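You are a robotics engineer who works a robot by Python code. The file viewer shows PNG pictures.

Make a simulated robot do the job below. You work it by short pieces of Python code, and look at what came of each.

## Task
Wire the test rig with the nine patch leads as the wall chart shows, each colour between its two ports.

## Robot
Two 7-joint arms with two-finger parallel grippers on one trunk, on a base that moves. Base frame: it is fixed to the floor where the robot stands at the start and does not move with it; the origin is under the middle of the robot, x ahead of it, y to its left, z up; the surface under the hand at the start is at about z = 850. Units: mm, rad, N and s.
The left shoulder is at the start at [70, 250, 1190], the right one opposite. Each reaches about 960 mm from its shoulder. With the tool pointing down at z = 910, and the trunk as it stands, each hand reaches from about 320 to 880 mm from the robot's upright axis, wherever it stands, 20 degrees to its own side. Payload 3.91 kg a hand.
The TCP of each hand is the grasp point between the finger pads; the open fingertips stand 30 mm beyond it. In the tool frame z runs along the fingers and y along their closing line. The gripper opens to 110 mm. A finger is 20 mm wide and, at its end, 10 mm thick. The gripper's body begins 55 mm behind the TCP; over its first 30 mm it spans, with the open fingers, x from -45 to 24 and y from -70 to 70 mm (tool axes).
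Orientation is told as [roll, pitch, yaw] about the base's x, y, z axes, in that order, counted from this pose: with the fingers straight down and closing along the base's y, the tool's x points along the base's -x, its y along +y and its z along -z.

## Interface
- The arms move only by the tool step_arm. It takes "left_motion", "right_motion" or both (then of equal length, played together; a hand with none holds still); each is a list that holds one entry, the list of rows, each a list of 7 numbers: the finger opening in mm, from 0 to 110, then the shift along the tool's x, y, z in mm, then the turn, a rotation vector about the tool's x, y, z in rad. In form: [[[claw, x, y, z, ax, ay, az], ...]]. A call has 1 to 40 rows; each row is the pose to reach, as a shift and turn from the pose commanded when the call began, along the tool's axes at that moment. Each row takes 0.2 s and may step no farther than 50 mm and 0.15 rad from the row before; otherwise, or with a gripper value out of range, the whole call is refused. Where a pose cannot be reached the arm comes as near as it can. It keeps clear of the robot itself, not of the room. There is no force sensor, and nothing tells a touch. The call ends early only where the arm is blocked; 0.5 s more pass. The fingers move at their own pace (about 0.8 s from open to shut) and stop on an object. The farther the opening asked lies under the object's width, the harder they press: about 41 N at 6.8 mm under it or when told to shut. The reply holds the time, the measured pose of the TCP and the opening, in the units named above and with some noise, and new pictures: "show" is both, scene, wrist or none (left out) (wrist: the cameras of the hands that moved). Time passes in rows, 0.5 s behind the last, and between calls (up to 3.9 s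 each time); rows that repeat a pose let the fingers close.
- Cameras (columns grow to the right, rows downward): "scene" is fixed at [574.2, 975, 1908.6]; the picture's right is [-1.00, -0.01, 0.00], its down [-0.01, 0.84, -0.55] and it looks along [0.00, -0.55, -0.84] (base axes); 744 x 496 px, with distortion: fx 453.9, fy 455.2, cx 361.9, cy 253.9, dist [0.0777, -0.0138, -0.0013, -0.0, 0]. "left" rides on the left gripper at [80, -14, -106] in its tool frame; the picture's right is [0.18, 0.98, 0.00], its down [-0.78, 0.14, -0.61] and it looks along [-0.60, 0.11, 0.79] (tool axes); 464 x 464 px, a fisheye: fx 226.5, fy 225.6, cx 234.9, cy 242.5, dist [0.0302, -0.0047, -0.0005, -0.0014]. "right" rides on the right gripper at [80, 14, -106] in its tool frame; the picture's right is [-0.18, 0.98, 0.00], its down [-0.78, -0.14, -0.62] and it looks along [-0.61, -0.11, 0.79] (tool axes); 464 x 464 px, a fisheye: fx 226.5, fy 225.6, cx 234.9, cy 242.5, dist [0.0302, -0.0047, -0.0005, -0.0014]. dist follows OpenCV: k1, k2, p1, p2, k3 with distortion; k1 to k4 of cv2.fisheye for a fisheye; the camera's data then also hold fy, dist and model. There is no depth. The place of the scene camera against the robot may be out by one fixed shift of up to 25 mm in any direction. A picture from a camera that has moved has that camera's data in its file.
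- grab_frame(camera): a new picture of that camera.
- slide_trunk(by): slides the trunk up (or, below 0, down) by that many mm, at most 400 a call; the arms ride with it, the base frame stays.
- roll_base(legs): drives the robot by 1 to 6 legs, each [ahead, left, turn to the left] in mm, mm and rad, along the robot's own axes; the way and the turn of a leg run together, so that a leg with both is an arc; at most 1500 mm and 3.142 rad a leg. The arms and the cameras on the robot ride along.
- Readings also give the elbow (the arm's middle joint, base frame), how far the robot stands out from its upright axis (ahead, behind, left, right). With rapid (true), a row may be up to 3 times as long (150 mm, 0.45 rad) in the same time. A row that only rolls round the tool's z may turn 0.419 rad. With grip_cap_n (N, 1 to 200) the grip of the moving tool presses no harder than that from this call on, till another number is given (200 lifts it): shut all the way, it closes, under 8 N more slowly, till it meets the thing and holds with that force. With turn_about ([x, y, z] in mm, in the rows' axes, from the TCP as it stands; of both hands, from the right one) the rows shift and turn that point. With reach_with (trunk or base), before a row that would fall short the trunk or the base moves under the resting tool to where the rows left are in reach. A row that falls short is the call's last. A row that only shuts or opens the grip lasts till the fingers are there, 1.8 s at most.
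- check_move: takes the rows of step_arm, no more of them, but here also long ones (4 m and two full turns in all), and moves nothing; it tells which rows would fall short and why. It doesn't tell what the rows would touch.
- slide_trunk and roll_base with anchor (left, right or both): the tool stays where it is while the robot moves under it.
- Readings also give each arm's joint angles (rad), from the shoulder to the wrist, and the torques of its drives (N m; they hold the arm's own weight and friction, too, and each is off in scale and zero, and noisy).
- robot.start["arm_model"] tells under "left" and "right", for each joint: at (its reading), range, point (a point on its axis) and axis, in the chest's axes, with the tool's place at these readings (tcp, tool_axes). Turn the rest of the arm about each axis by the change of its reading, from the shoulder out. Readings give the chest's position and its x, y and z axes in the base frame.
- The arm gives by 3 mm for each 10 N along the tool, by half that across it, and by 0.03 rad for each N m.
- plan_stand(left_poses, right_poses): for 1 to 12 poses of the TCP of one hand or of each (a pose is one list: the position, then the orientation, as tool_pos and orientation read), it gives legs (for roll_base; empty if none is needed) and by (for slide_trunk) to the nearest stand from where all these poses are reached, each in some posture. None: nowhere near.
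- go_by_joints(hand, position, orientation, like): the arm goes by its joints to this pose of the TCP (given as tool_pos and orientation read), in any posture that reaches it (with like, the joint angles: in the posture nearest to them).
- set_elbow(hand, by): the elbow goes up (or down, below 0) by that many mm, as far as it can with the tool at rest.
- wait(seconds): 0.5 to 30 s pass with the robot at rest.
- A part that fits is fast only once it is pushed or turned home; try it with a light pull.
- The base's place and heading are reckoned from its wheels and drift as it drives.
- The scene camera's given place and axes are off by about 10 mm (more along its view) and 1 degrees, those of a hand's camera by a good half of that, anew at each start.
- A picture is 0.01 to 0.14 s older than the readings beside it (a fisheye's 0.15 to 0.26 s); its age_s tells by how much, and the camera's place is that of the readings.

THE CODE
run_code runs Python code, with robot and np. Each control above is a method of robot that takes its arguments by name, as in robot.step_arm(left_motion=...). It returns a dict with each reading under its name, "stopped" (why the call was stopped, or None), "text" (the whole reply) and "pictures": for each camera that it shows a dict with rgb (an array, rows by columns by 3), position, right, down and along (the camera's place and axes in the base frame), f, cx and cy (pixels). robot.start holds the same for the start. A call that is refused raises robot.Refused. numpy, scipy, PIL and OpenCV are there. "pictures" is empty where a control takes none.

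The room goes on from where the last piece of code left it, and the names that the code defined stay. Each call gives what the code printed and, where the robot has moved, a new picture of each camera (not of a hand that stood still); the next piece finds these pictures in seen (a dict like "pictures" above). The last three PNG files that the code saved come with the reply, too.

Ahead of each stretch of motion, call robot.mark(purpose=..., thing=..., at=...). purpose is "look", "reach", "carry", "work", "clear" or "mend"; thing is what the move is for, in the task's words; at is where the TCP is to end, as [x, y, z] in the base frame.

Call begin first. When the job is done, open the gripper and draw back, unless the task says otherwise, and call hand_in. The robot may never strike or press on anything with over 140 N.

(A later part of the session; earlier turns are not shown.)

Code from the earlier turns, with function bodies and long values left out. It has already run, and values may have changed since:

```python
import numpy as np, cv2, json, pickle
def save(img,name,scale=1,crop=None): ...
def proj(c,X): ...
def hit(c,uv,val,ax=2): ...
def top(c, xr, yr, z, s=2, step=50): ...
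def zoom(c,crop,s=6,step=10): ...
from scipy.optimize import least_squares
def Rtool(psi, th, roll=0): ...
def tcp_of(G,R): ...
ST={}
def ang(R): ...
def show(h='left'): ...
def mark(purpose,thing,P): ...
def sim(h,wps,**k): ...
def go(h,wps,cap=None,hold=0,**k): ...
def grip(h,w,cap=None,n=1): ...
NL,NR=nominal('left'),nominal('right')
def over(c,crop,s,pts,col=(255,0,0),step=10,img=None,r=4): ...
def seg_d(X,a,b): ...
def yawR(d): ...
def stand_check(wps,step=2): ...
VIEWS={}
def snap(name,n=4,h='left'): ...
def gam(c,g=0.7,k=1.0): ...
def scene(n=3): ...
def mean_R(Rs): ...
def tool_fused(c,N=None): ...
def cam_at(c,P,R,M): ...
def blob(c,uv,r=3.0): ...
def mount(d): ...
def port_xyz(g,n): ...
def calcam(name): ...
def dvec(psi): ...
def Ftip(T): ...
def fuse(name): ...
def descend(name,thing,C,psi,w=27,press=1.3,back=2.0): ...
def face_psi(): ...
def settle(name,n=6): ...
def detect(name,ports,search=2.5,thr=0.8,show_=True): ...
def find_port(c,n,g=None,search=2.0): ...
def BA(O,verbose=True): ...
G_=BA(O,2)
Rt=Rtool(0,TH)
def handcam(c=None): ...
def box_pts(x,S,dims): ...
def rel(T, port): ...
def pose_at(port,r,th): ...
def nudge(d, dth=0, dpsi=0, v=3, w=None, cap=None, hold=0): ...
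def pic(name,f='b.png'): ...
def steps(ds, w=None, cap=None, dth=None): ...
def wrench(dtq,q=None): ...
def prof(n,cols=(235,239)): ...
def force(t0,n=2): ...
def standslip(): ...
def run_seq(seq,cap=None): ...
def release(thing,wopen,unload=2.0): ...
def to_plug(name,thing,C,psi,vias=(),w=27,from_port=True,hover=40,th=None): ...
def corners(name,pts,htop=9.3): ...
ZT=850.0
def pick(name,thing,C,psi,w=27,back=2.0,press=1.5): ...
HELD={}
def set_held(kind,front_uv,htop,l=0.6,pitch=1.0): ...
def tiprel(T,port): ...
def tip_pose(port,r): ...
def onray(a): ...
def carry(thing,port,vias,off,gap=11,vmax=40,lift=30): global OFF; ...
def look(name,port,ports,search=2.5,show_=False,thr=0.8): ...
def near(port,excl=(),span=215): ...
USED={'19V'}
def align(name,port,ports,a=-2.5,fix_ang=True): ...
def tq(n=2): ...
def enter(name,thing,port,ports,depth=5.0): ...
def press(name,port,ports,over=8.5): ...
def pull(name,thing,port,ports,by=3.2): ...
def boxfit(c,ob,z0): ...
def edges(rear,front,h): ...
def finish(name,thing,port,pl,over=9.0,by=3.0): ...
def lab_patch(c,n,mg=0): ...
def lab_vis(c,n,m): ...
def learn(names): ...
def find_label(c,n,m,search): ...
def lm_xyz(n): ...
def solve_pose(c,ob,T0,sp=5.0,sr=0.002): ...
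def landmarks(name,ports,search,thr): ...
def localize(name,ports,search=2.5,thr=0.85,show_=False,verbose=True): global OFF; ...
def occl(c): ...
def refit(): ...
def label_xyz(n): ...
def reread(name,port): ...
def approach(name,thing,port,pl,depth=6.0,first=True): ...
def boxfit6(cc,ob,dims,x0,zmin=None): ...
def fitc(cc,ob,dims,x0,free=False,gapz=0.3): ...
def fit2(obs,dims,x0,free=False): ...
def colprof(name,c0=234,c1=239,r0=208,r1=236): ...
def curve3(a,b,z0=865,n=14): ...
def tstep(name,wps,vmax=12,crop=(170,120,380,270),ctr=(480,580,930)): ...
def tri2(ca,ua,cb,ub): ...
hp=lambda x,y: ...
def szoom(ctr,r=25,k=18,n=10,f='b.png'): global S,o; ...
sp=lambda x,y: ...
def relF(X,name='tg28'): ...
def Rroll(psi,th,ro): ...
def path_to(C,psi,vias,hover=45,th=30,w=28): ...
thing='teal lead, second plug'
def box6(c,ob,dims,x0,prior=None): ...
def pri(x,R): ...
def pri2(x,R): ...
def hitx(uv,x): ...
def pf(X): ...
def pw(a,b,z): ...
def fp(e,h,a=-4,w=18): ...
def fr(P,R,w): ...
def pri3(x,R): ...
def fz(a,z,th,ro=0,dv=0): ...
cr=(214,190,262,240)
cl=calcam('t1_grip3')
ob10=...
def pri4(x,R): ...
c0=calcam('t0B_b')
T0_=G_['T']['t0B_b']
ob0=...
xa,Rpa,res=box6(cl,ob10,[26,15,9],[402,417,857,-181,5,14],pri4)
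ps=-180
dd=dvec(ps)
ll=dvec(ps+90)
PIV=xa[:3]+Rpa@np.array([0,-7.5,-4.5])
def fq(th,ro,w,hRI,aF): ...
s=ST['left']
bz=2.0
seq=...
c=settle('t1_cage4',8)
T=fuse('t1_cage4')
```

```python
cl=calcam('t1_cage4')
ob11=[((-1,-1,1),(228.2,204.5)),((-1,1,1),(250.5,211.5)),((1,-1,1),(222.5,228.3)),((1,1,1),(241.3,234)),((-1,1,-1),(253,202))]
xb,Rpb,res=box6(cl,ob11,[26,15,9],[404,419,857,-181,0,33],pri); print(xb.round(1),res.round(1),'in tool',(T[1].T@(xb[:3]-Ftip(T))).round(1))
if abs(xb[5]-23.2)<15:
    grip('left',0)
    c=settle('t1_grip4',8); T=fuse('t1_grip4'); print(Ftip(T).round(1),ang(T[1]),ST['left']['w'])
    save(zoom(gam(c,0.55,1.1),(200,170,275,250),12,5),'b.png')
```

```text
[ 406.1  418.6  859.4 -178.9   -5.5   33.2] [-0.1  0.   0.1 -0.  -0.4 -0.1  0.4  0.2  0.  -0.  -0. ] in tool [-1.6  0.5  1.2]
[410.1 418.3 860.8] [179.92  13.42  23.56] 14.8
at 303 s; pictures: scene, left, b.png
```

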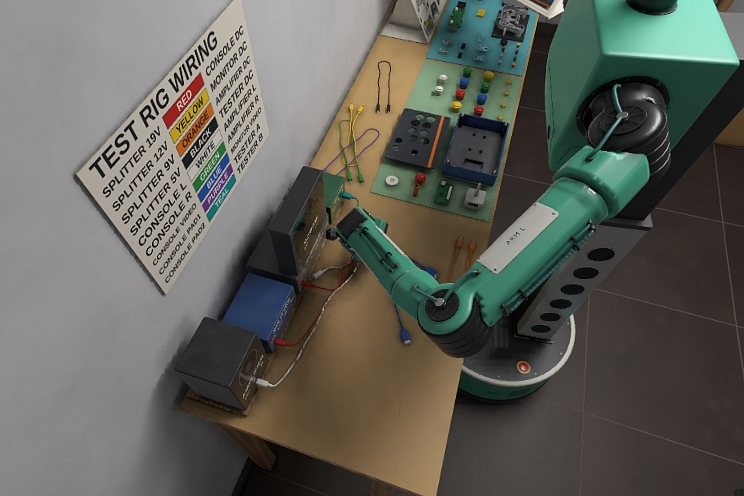

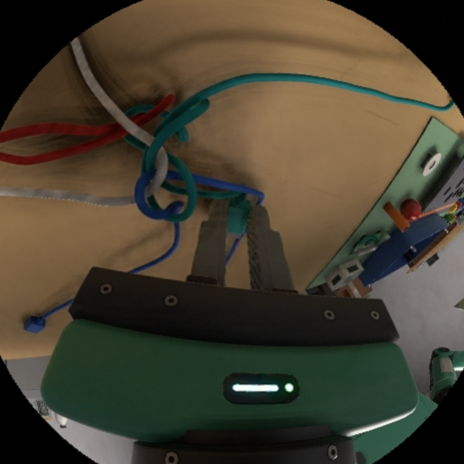

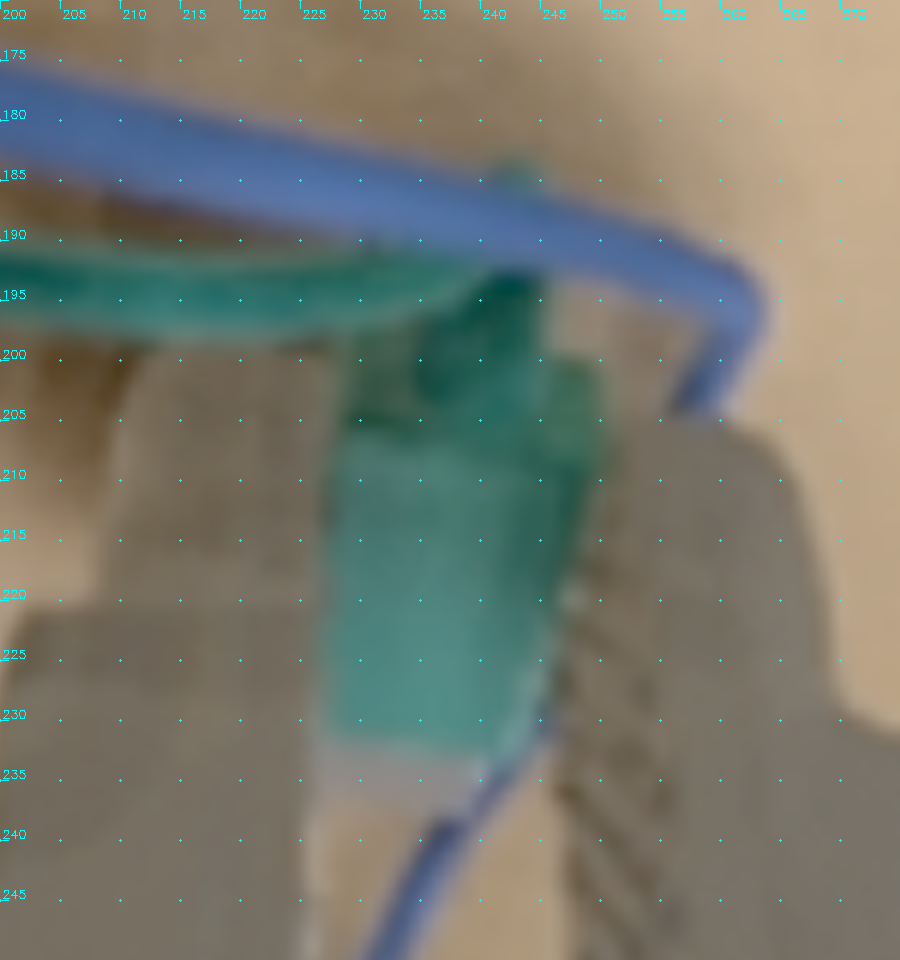

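```python
cl=calcam('t1_grip4')
def fit_in_hand(ob,dims,th0=20,l=0.5,verbose=True):
    # plug square between the pads: unknown are its centre (ahead, up, in the plug's own axes from the fingertip) and the tool's slant against it
    def pts(x,S_):
        R=Rtool(0,x[2]); c=cam_at(NL,-30*R[:,2],R,G_['M']); return proj(c,[np.array([x[0],x[3],x[1]])+np.array(s_)*np.array(dims)/2 for s_ in S_])
    f=lambda x: np.r_[(pts(x,[o[0] for o in ob])-np.array([o[1] for o in ob])).ravel(),2*(x[3]-l)]
    s_=least_squares(f,[2,0,th0,l]); 
    if verbose: print('ahead %.1f up %.1f slant %.1f left %.1f'%tuple(s_.x),s_.fun.round(1))
    return s_.x
ob12=[((-1,-1,1),(227.5,206)),((-1,1,1),(249.5,209.8)),((1,-1,1),(226.3,231)),((1,1,1),(244,233.6)),((-1,1,-1),(250.8,199.8))]
fit_in_hand(ob12,[26,15,9]); fit_in_hand(ob0,[26,15,9],30)
```

```text
ahead 5.7 up -4.0 slant 15.4 left 0.9 [ 1.1  0.   1.4 -0.3 -3.  -0.4 -1.  -0.1  0.   0.7  0.8]
ahead 3.9 up 1.1 slant 31.0 left 0.7 [ 0.8 -0.1  0.6 -0.1 -3.3 -0.7 -0.5  0.2  1.5  0.6  0.4]
at 303 s; pictures: none, as the robot has not moved
```

```python
print(hit(cl,[(263,196),(258,204),(245,230),(235,242),(231,250)],852.3).round(0), hit(cl,[(263,196),(258,204)],856).round(0))
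print(Ftip(T).round(1))
c2=calcam('t1_cage4'); print(hit(c2,[(265,194),(259,205),(250,221),(240,236)],852.3).round(0))
S=scene(10); save(top(gam(S),(300,600),(340,640),ZT+4,3.3,20),'a.png')
```

```text
[[416. 395. 852.]
 [409. 397. 852.]
 [380. 401. 852.]
 [365. 408. 852.]
 [354. 409. 852.]] [[420. 398. 856.]
 [413. 400. 856.]]
[410.1 418.3 860.8]
[[417. 396. 852.]
 [406. 398. 852.]
 [389. 401. 852.]
 [372. 406. 852.]]
at 303 s; pictures: a.png
```

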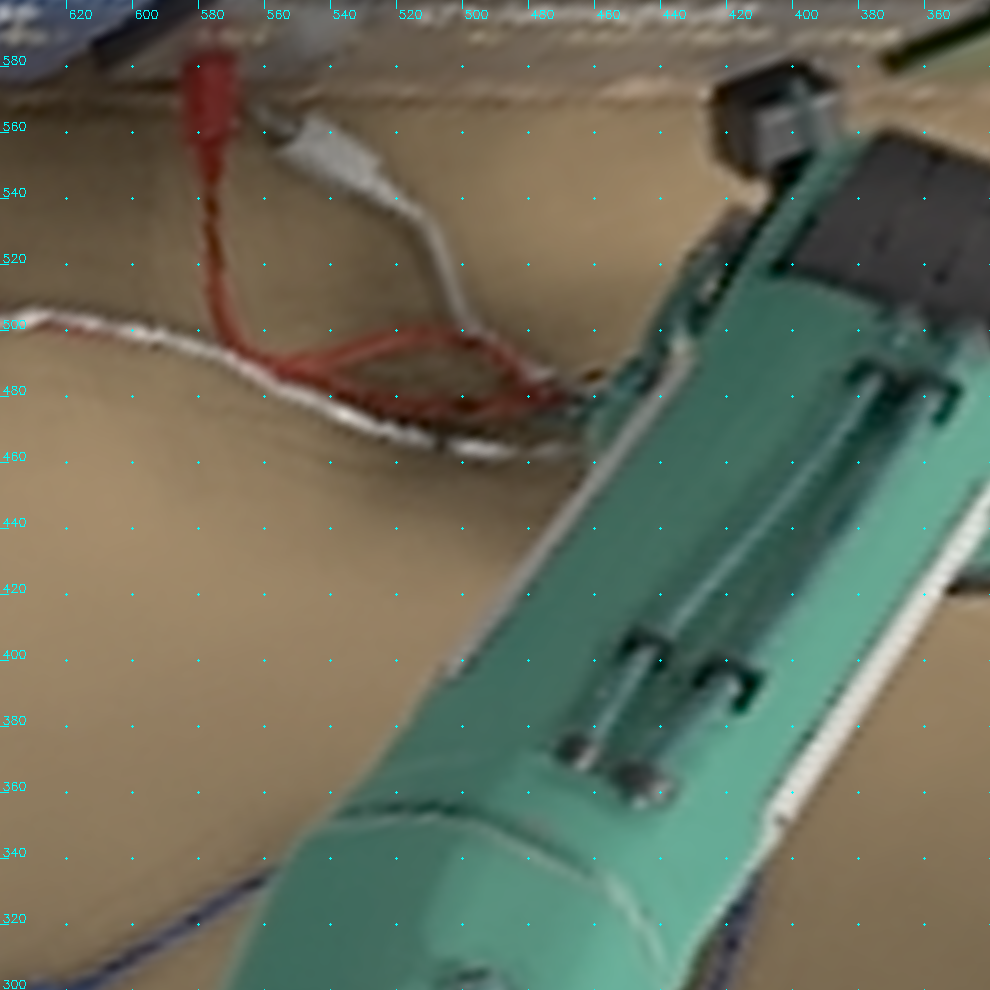

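```python
ps=-180; dd=dvec(ps); Cn=np.array([404.5,422,0])
seq=[(*fz(-4,863,14,16,-2),0),(*fz(-3,862,14.5,8,-1),0),(*fz(-2,860,15,0),0)]
mark('mend',thing,fz(-2,855,30)[0]); run_seq(seq)
c=snap('t1_lvl',3); T=fuse('t1_lvl'); print(Ftip(T).round(1),ang(T[1]),ST['left']['w'])
seq=[(*fz(-2,856,15,0),0),(*fz(-2,852.5,18,0),0),(*fz(-2,852,24,0),0),(*fz(-2,852.3,30,0),0),(*fz(-2,852.3,30,0),0)]
run_seq(seq,cap=7)
c=settle('t1_grip5',8); T=fuse('t1_grip5'); print(Ftip(T).round(1),ang(T[1]),ST['left']['w'],ST['left']['tq'])
save(np.hstack([zoom(gam(VIEWS[n],0.55,1.2),cr,14,5) for n in('t0B_b','t1_grip5')]),'a.png')
```

```text
[405.2 420.2 858.4] [-179.93   15.01   -0.16] 14.8
[405.4 421.1 854.2] [-179.77   29.73    0.22] 15.3 [18.23  4.15  7.09  1.36 -0.88  0.26  0.18]
at 306 s; pictures: scene, left, a.png
```

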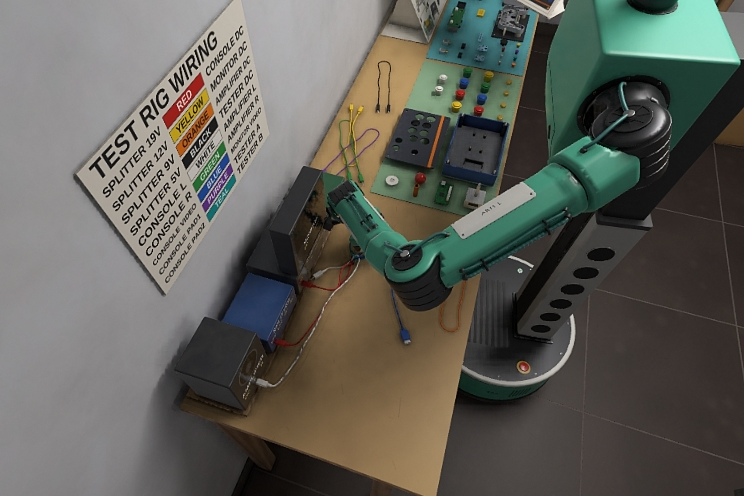

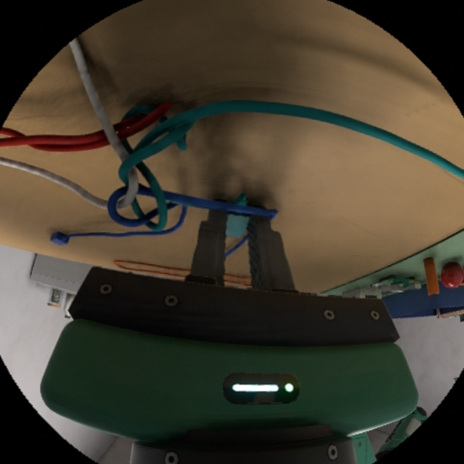

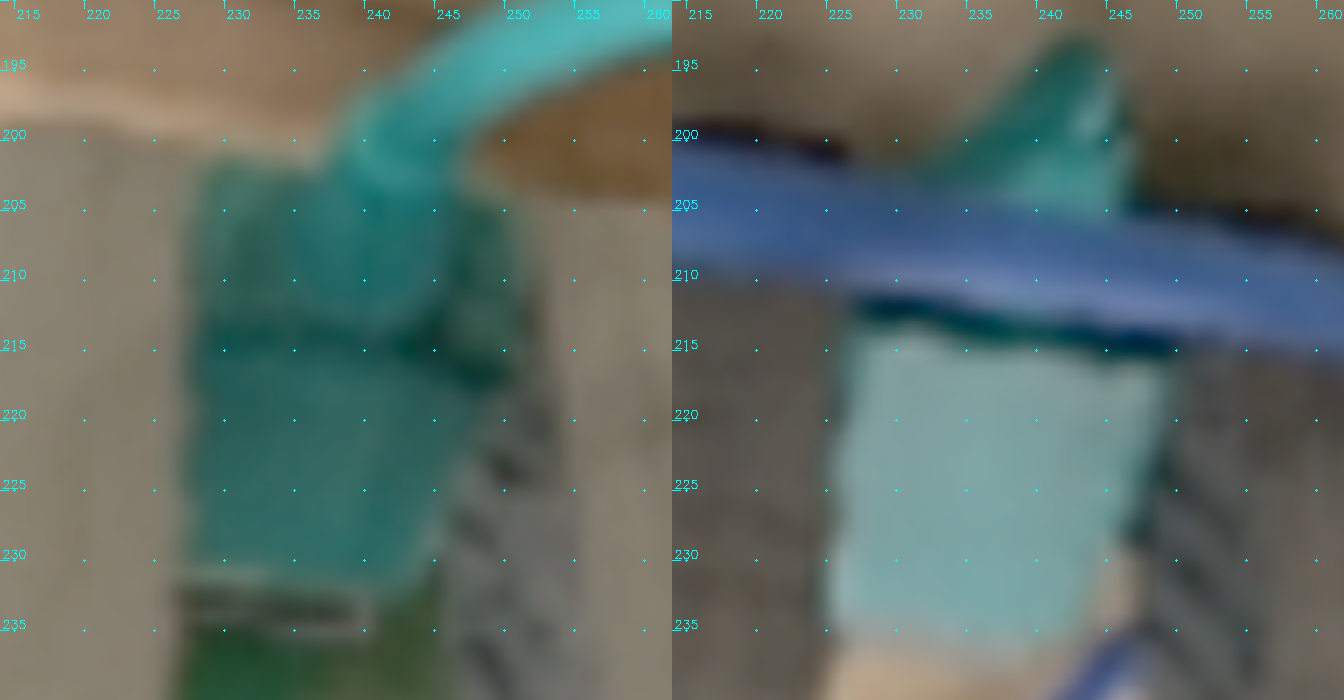

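```python
s=ST['left']; run_seq([(s['P'],s['R'],0)],cap=200)
c=snap('t1_grip6',10); T=fuse('t1_grip6'); print(Ftip(T).round(1),ang(T[1]),ST['left']['w'])
save(np.hstack([zoom(gam(VIEWS[n],0.55,1.2),(218,200,256,242),17,5) for n in('t0B_b','t1_grip6')]),'a.png')
print(colprof('t1_grip6',r0=208,r1=242).round(0)); print(colprof('t0B_b',r0=208,r1=242).round(0))
```

```text
[405.6 421.9 855. ] [179.98  29.84  -0.04] 14.9
[43. 50. 56. 51. 34. 20. 22. 42. 65. 73. 73. 73. 74. 75. 75. 75. 75. 75. 74. 74. 74. 73. 74. 74. 74. 74. 75. 75. 74. 72. 69. 65. 60. 60.]
[24. 24. 24. 23. 21. 17. 15. 17. 21. 23. 24. 24. 24. 25. 25. 26. 26. 27. 27. 27. 27. 28. 28. 29. 26. 16. 14. 23. 16. 13. 13. 14. 17. 19.]
at 307 s; pictures: scene, a.png
```

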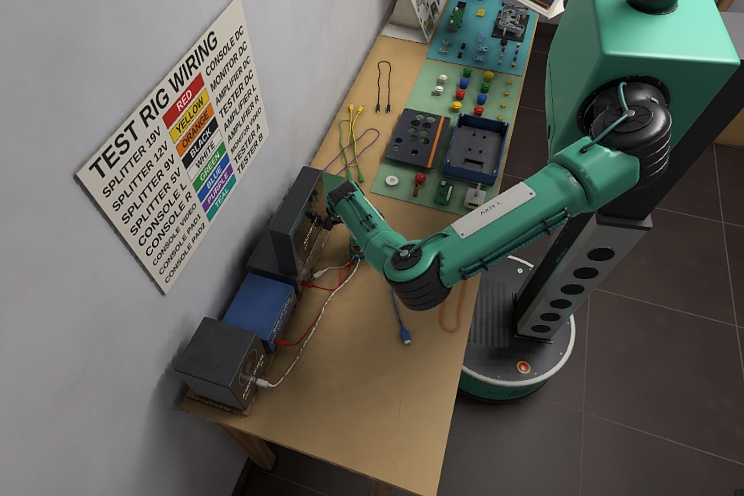

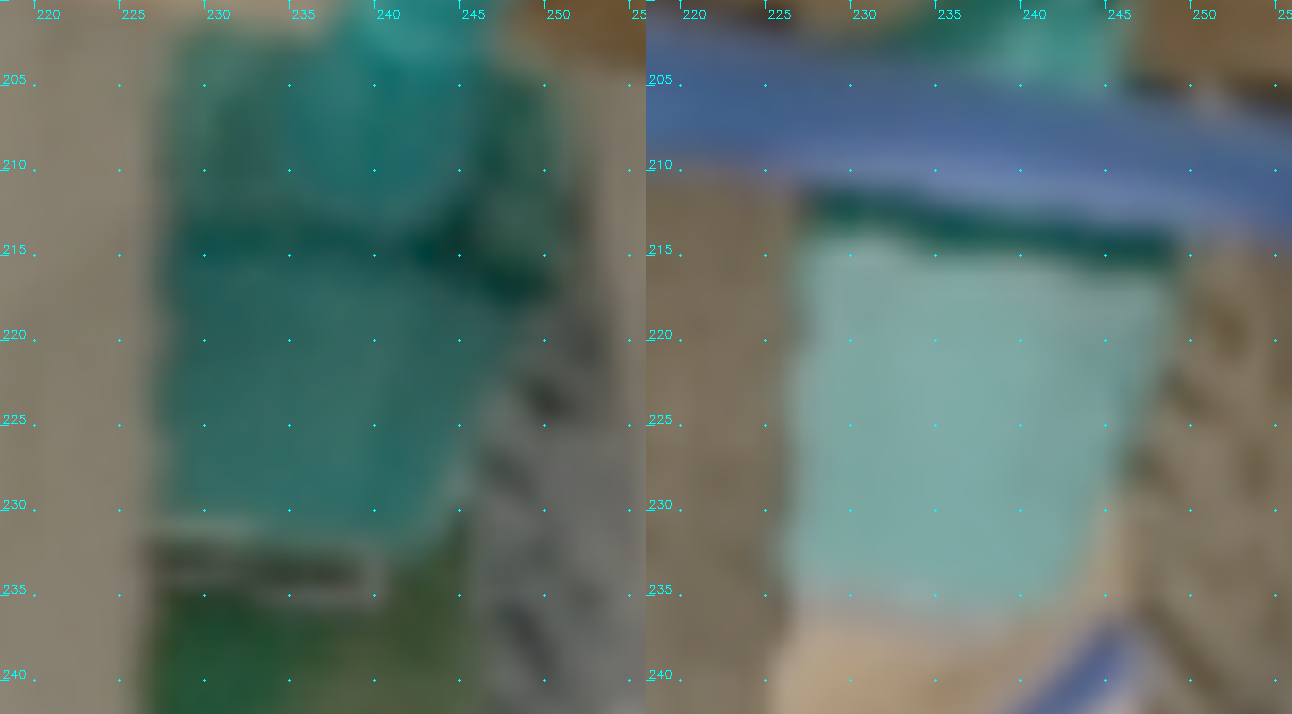

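```python
c=VIEWS['t1_grip6']['rgb'].astype(float); print((c[230:241,234:239,1]-c[230:241,234:239,0]).mean(1).round(0))
set_held('USB',(236,232.4),4.7,l=0.3,pitch=0)
set_held('USB',(236,236.0),7.0,l=0.3,pitch=-6)
th=HELD['th']; s=ST['left']
vias=[((409,418,875),-175),((428,400,900),-148),((462,390,922),-103),((497,388,926),-55),((522,402,918),-18)]
wps=[(tcp_of(f,Rtool(p,th)),Rtool(p,th),0) for f,p in vias]
sim('left',wps,vmax=14)
OFF=np.array([3.7,-5.9,0]); mark('carry',thing,tip_pose('PAD2',[8,0,0])[0]-OFF)
go('left',wps,vmax=14); show()
c=settle('t1_mid',5); T=fuse('t1_mid')
save(zoom(gam(c,0.6),(0,0,464,464),2.2,50),'a.png')
szoom((470,540,860),r=95,k=5.5)
```

```text
[ 38.  38.  38.  37.  32.  23.   9.  -3. -10. -14. -16.]
shoulder a 19.0 tip [26.99  0.3   0.  ] slope 0.48
shoulder a 20.4 tip [28.45  0.3   3.14] slope 0.58
sim rows 25 q end [ 0.8   0.77 -1.24  1.9   0.75 -1.17  0.64] min margin 0.50 err 0.0
left t 312.3 P [511.4 405.8 941.5] G [523.  402.  914.1] psi,th,roll [-18.23  24.01   0.1 ] w 15.0 q [ 0.97  0.79 -1.46  1.9   0.78 -1.09  0.75] el [ 213.  722. 1187.] chest z 1350.0
at 313 s; pictures: scene, left, a.png, b.png
```

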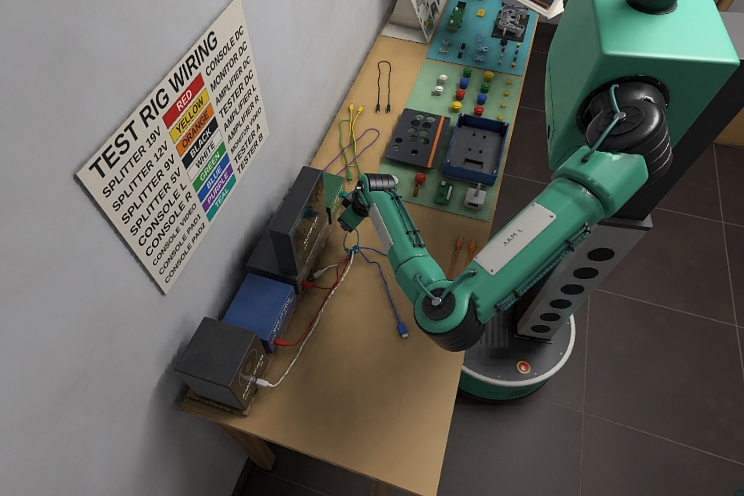

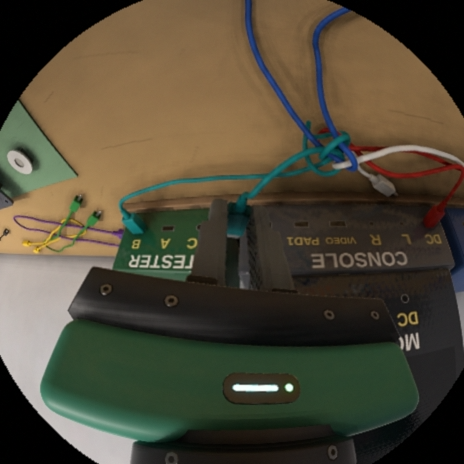

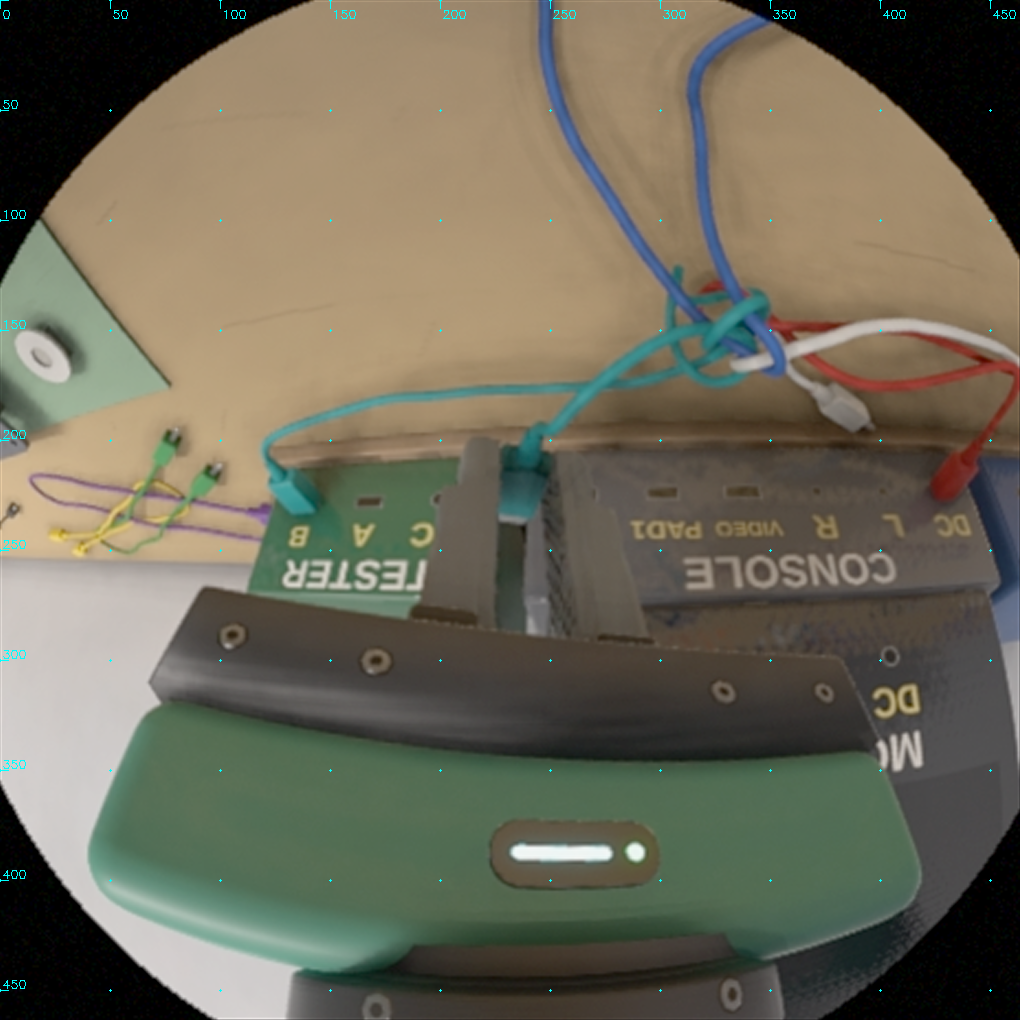

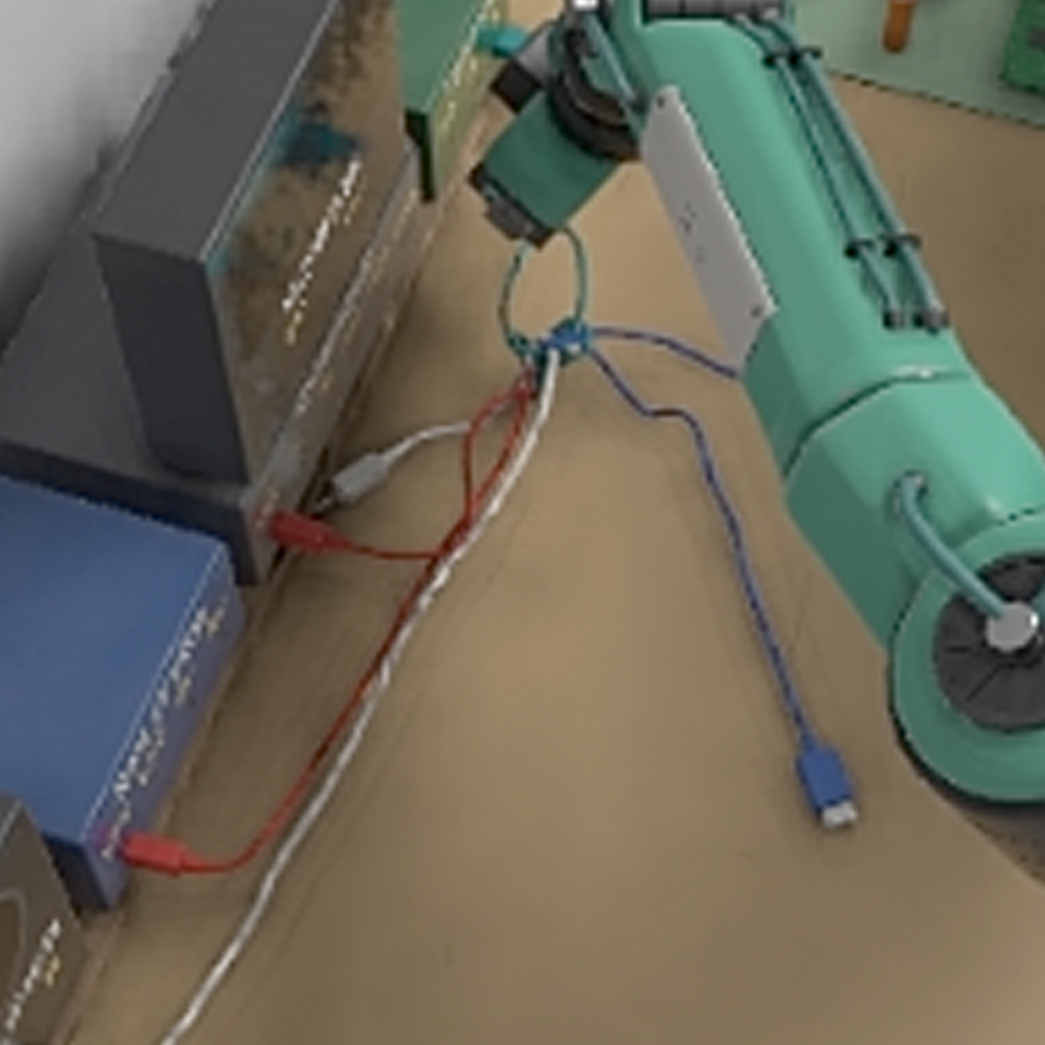

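```python
set_held('USB',(236,235.6),7.0,l=0.3,pitch=-6)
HELD['tip']=HELD['tip']+Rt.T@np.array([-1.3,0,0])
Pa,Rf=tip_pose('PAD2',onray(-24)); Pb,_=tip_pose('PAD2',onray(-11))
go('left',[(Pa-OFF,Rf,0),(Pb-OFF,Rf,0,9)],vmax=14); show()
pl=near('PAD2'); r=look('t1_a','PAD2',pl,5,True); pic('t1_a')
szoom((500,500,880),r=60,k=8,f='a.png')
```

```text
shoulder a 19.7 tip [27.72  0.3   3.14] slope 0.58
left t 314.6 P [530.5 417.3 920.1] G [542.6 417.4 892.7] psi,th,roll [ 0.55 23.84 -0.05] w 15.0 q [ 0.9   0.73 -1.4   1.82  0.66 -1.18  1.04] el [ 222.  702. 1159.] chest z 1350.0
t1_a n 12 median 0.10 max 0.22 [] OFF [ 3.1 -5.1 -0.8] drot [ 0.0005  0.0004 -0.0002]
  tip [-10.33   0.21   6.27] off ray [0.21 0.28] ang [ 0.11 23.86 -0.11] w 15.0
at 315 s; pictures: scene, left, ports.png, b.png, a.png
```

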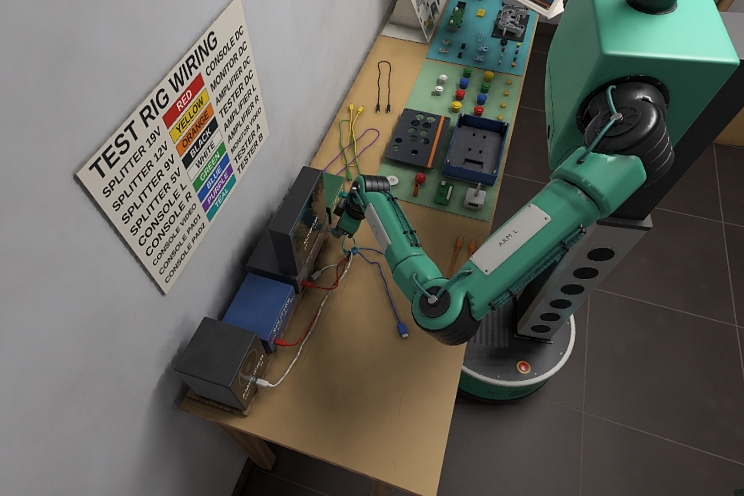

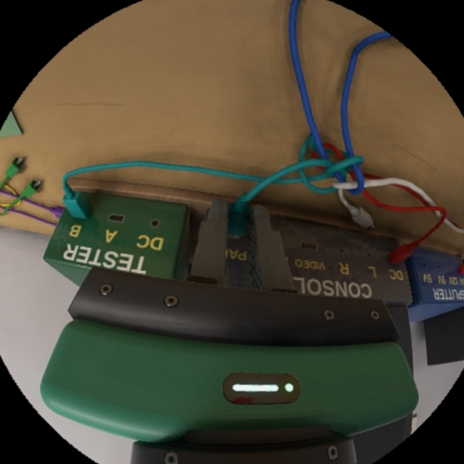

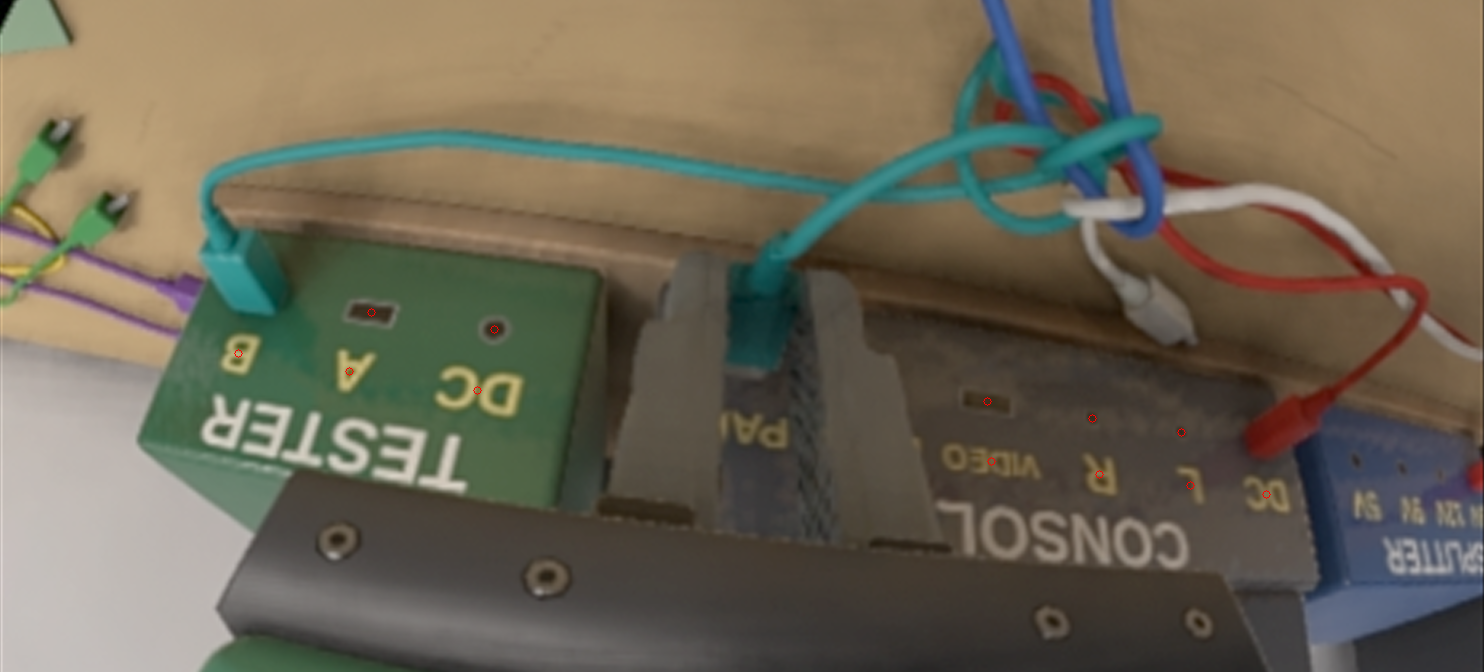

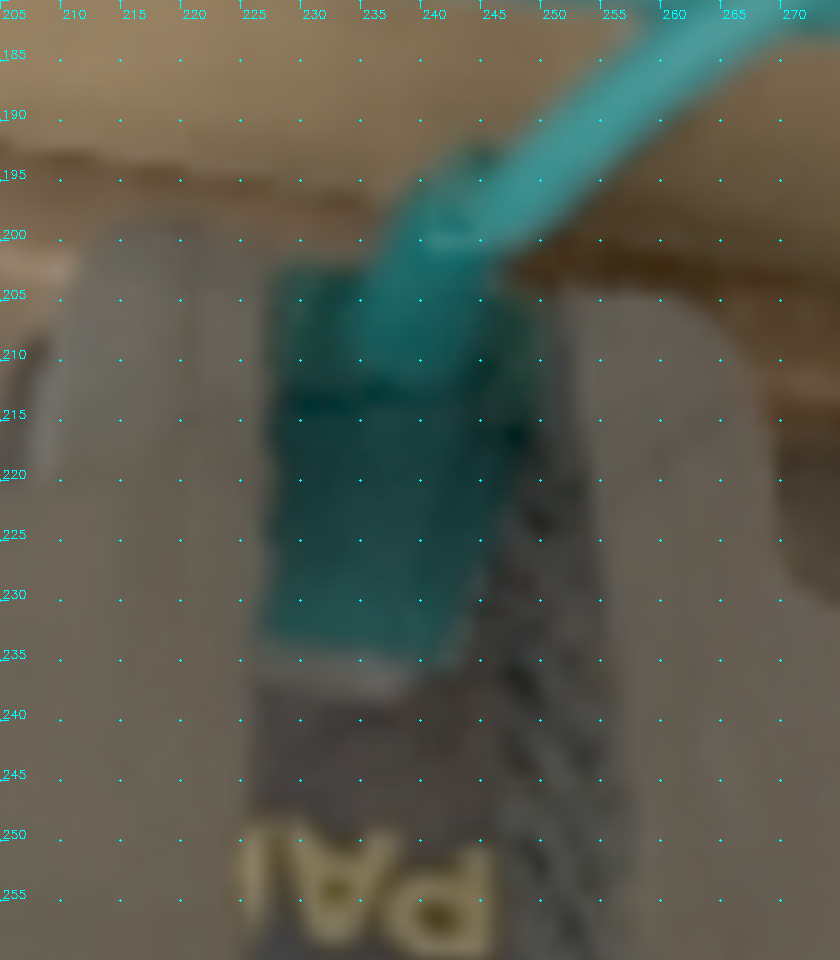

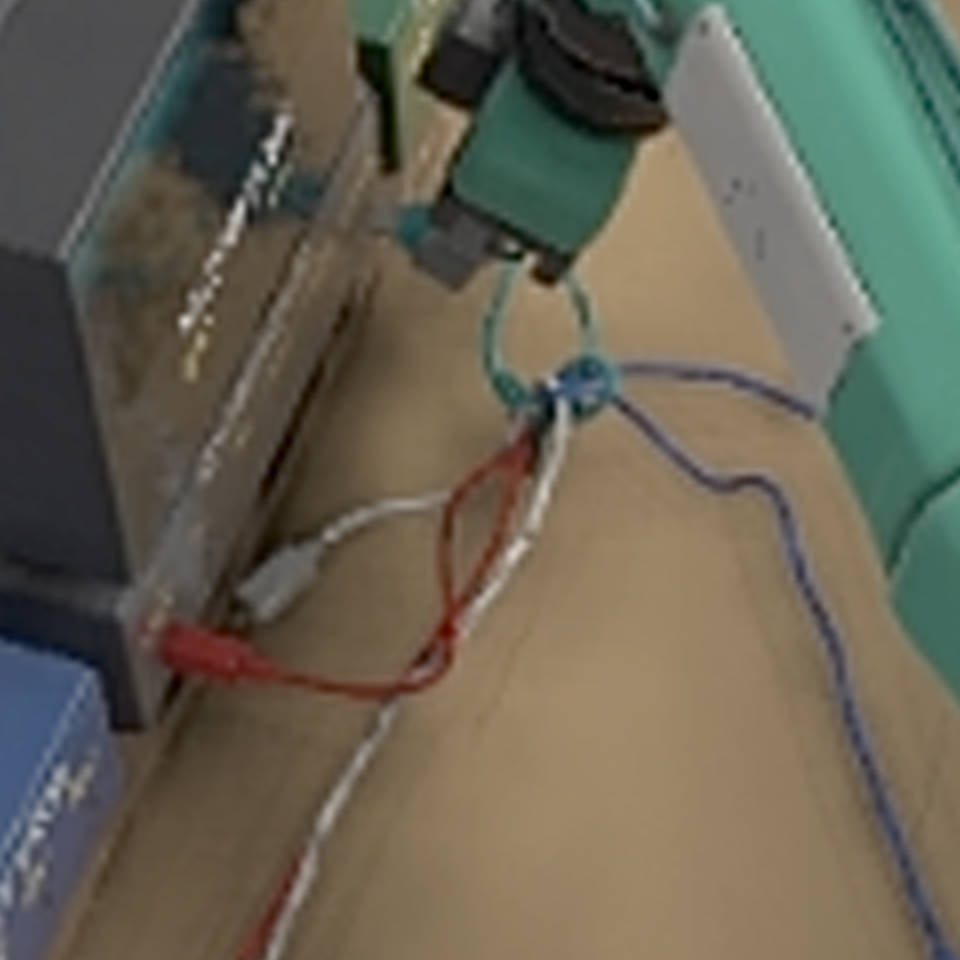

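```python
def tipcheck(name,hw=6,hh=2.25):
    T=G_['T'][name]; cc=calcam(name); R0=T[1]@Rtool(0,HELD['th']).T; tp=T[0]+T[1]@HELD['tip']
    pts=[tp+R0@np.array(p) for p in [(0,hw,hh),(0,-hw,hh),(0,0,hh),(-HELD['Lt'],0,4.6),(-HELD['Lt']-26,0,4.6)]]
    return proj(cc,pts).round(1)
print(tipcheck('t1_a'))
g=VIEWS['t1_a']['rgb'].astype(float); print(g[229:243,231:237].mean((1,2)).round(0)); print((g[229:243,234:239,1]-g[229:243,234:239,0]).mean(1).round(0))
print(colprof('t1_a',r0=208,r1=222).round(0))
```

```text
[[238.4 237.5]
 [223.3 235.3]
 [230.9 236.4]
 [232.2 233.9]
 [238.4 214.3]]
[25. 26. 28. 28. 29. 34. 43. 45. 43. 36. 26. 23. 24. 26.]
[25. 26. 27. 27. 25. 20. 11.  3. -2. -4. -3. -3. -3. -3.]
[30. 29. 28. 23. 18. 15. 16. 19. 19. 18. 18. 18. 18. 19.]
at 315 s; pictures: none, as the robot has not moved
```

```python
HELD['tip']=HELD['tip']+Rt.T@np.array([0.9,0,0]); reread('t1_a','PAD2')
ok=approach('t1',thing,'PAD2',pl,6.0); print(ok)
```

```text
[-9.44  0.21  6.17] [ 0.11 23.86 -0.11]
t1_b n 12 median 0.06 max 0.14 [] OFF [ 4.2 -6.2  0.1] drot [-0.001   0.0002 -0.0002]
  tip [-2.92  0.17  1.13] off ray [ 0.17 -0.57] ang [ 0.09 23.89 -0.12] w 15.0
t1_c n 12 median 0.05 max 0.16 [] OFF [ 3.7 -6.   0.7] drot [-0.0005 -0.0001  0.0007]
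  tip [ 2.66 -0.19  0.14] off ray [-0.19  1.69] ang [ 0.28 23.41 -0.  ] w 15.0
  force [ 9.9 -1.6 -2.6]
True
at 318 s; pictures: scene, left, b.png
```

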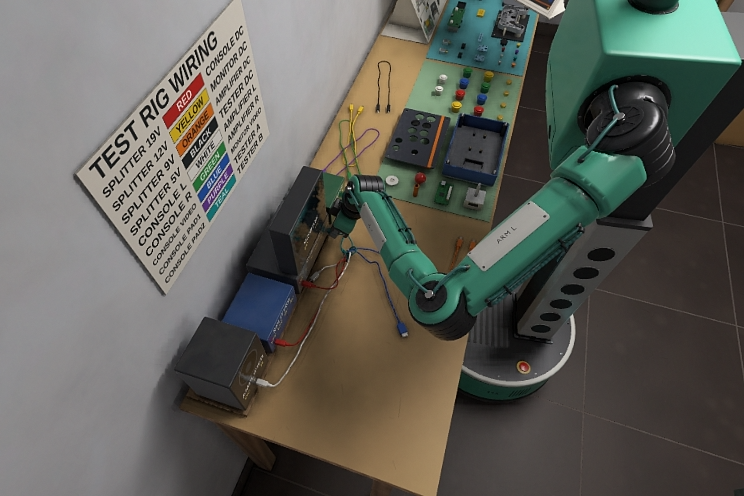

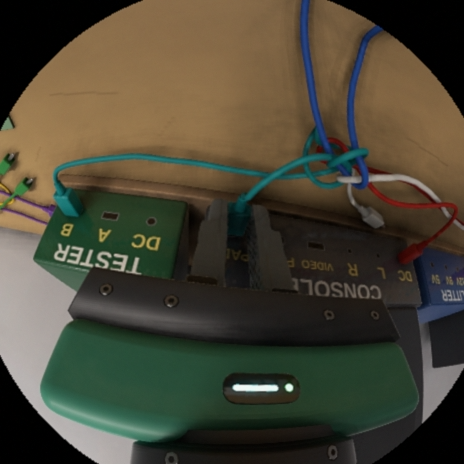

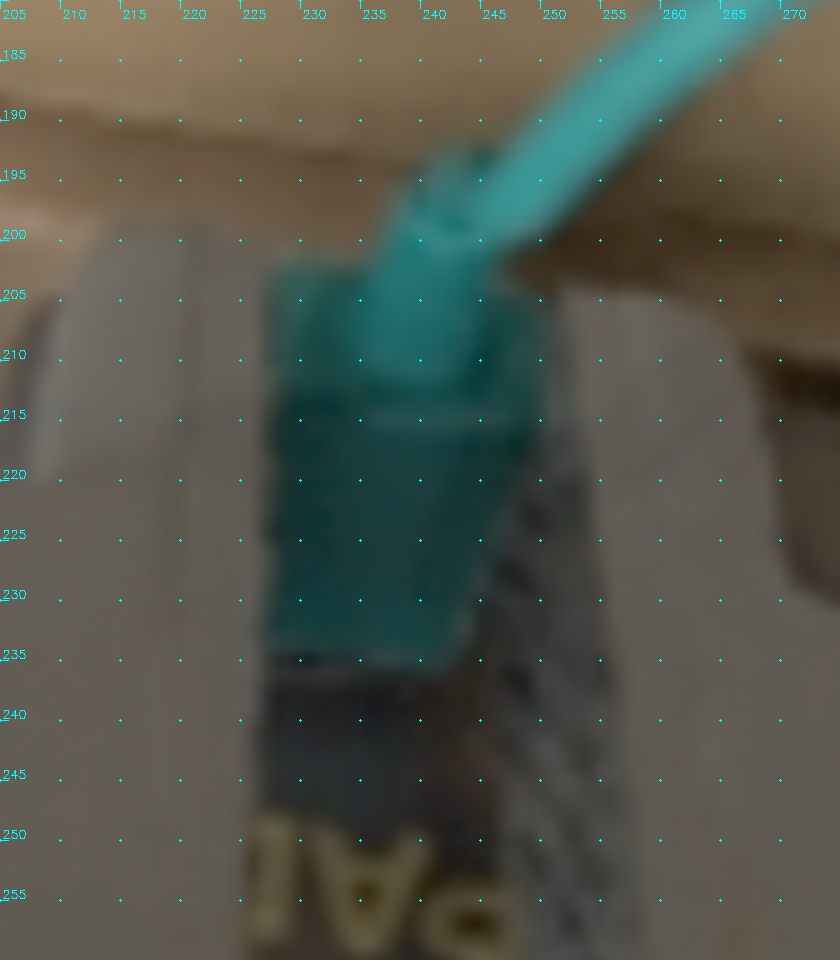

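```python
ok=finish('t1',thing,'PAD2',pl); print(ok,USED)
S=scene(12); save(top(gam(S),(200,600),(380,700),ZT+6,3,20),'a.png')
```

```text
t1_d n 12 median 0.09 max 0.25 [] OFF [ 4.4 -6.9  0.1] drot [0.0004 0.0005 0.0004]
  tip [ 7.45 -0.31  0.28] off ray [-0.31  4.6 ] ang [ 0.32 22.59  0.04] w 14.5
  expected home 7.8 force [21.4 -2.1 -2.4]
t1_e n 12 median 0.06 max 0.42 ['conV'] OFF [ 5.4 -5.5  0.4] drot [-0.0001 -0.0002  0.0003]
  tip [ 7.35 -0.32  0.29] off ray [-0.32  4.55] ang [ 0.2  24.15 -0.07] w 14.5
  moved by -0.11 force [-3.9 -0.6  0.2]
HOLDS
True {'19V', 'PAD2', 'tB', 'ampL', 'conDC'}
at 321 s; pictures: scene, left, b.png, a.png
```

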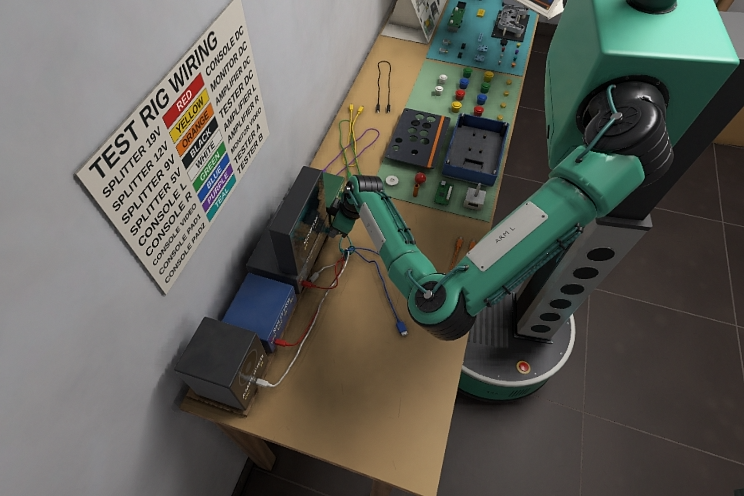

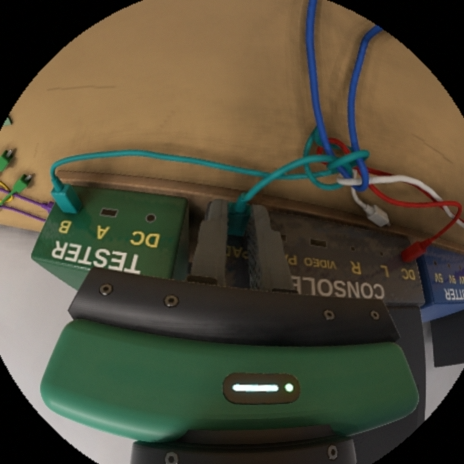

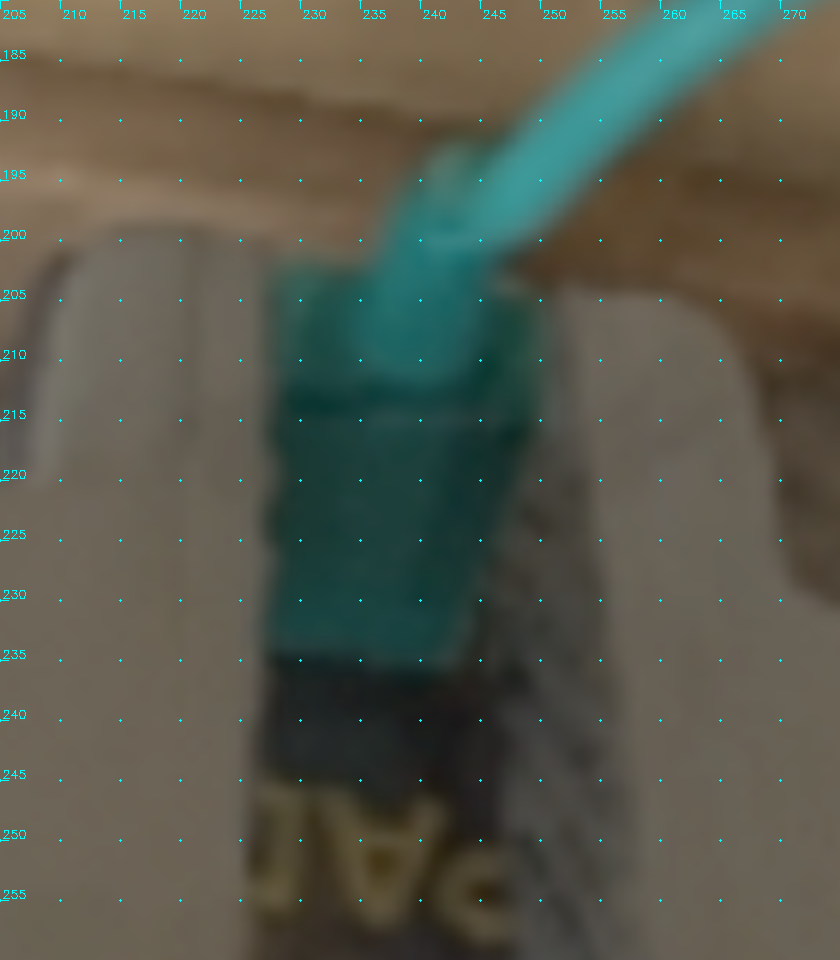

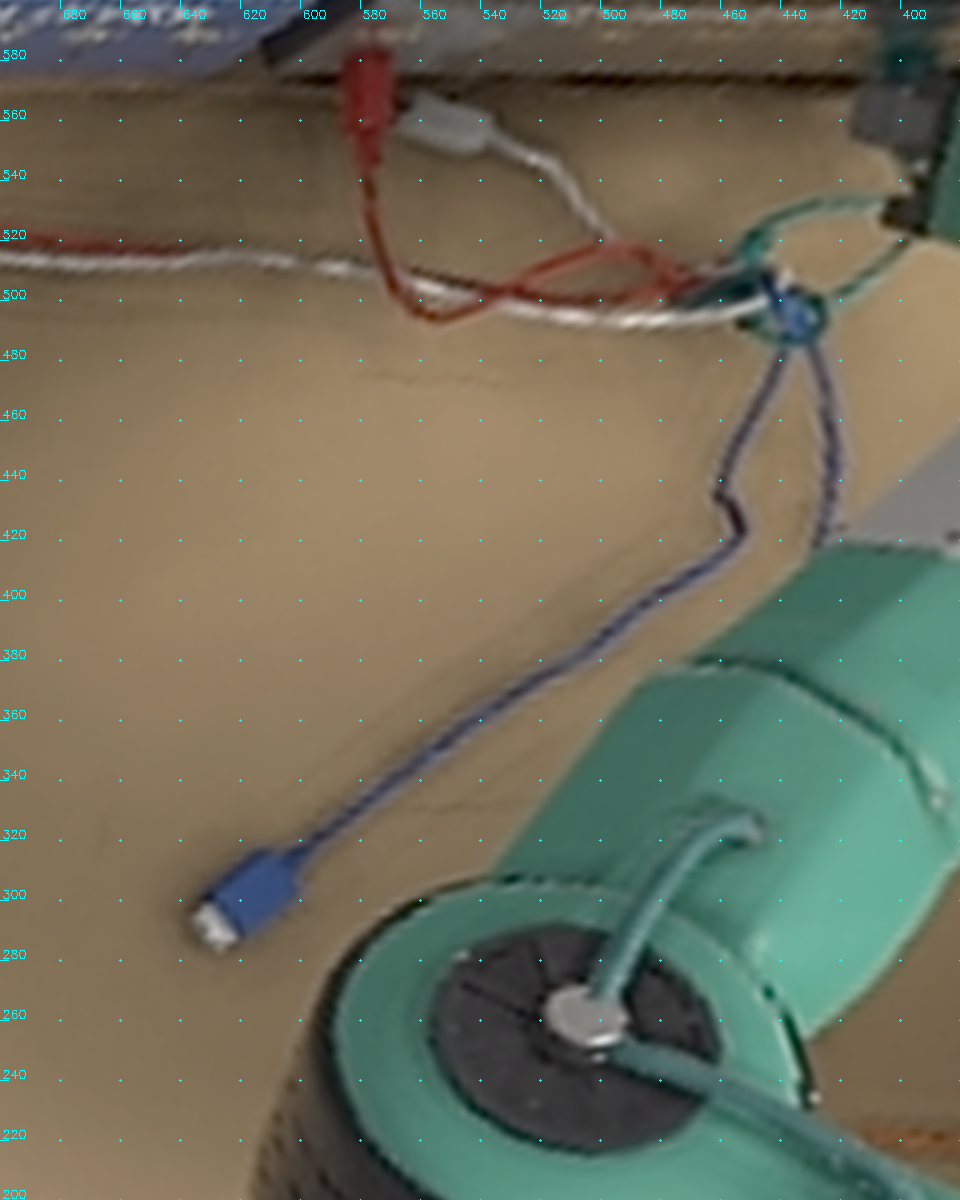

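```python
release(thing,25)
thing='white lead, console plug'
s=ST['left']; OFFc=OFF.copy()
Rg=Rtool(35,30); Rm=Rtool(15,28)
wps=[(s['P']-8*dvec(0)+[0,0,32],s['R'],None,18),(tcp_of([543,475,925],Rm),Rm,20),(tcp_of([536,520,897],Rg),Rg,18,18)]
sim('left',wps); mark('mend',thing,tcp_of([536,520,855],Rg)); go('left',wps,vmax=25); show()
c=settle('w3_pre',6); fuse('w3_pre')
try:
    T=localize('w3_pre',near('conL'),5,0.8); fuse('w3_pre')
except Exception as e: print(e)
save(zoom(gam(c,0.6),(0,0,464,464),2.2,50),'a.png')
save(zoom(gam(c,0.55,1.1),(190,110,310,230),9,10),'b.png')
```

```text
sim rows 9 q end [ 0.8   0.79 -1.28  1.82  0.47 -1.38  1.53] min margin 0.63 err 0.0
left t 324.8 P [525.5 510.  923. ] G [537.7 518.6 897. ] psi,th,roll [35.09 29.91 -0.05] w 17.7 q [ 0.82  0.8  -1.31  1.83  0.48 -1.38  1.55] el [ 190.  722. 1156.] chest z 1349.0
w3_pre n 8 median 0.08 max 0.20 [] OFF [ 3.2 -4.2 -0.1] drot [0.0008 0.0005 0.0008]
at 325 s; pictures: scene, left, a.png, b.png
```

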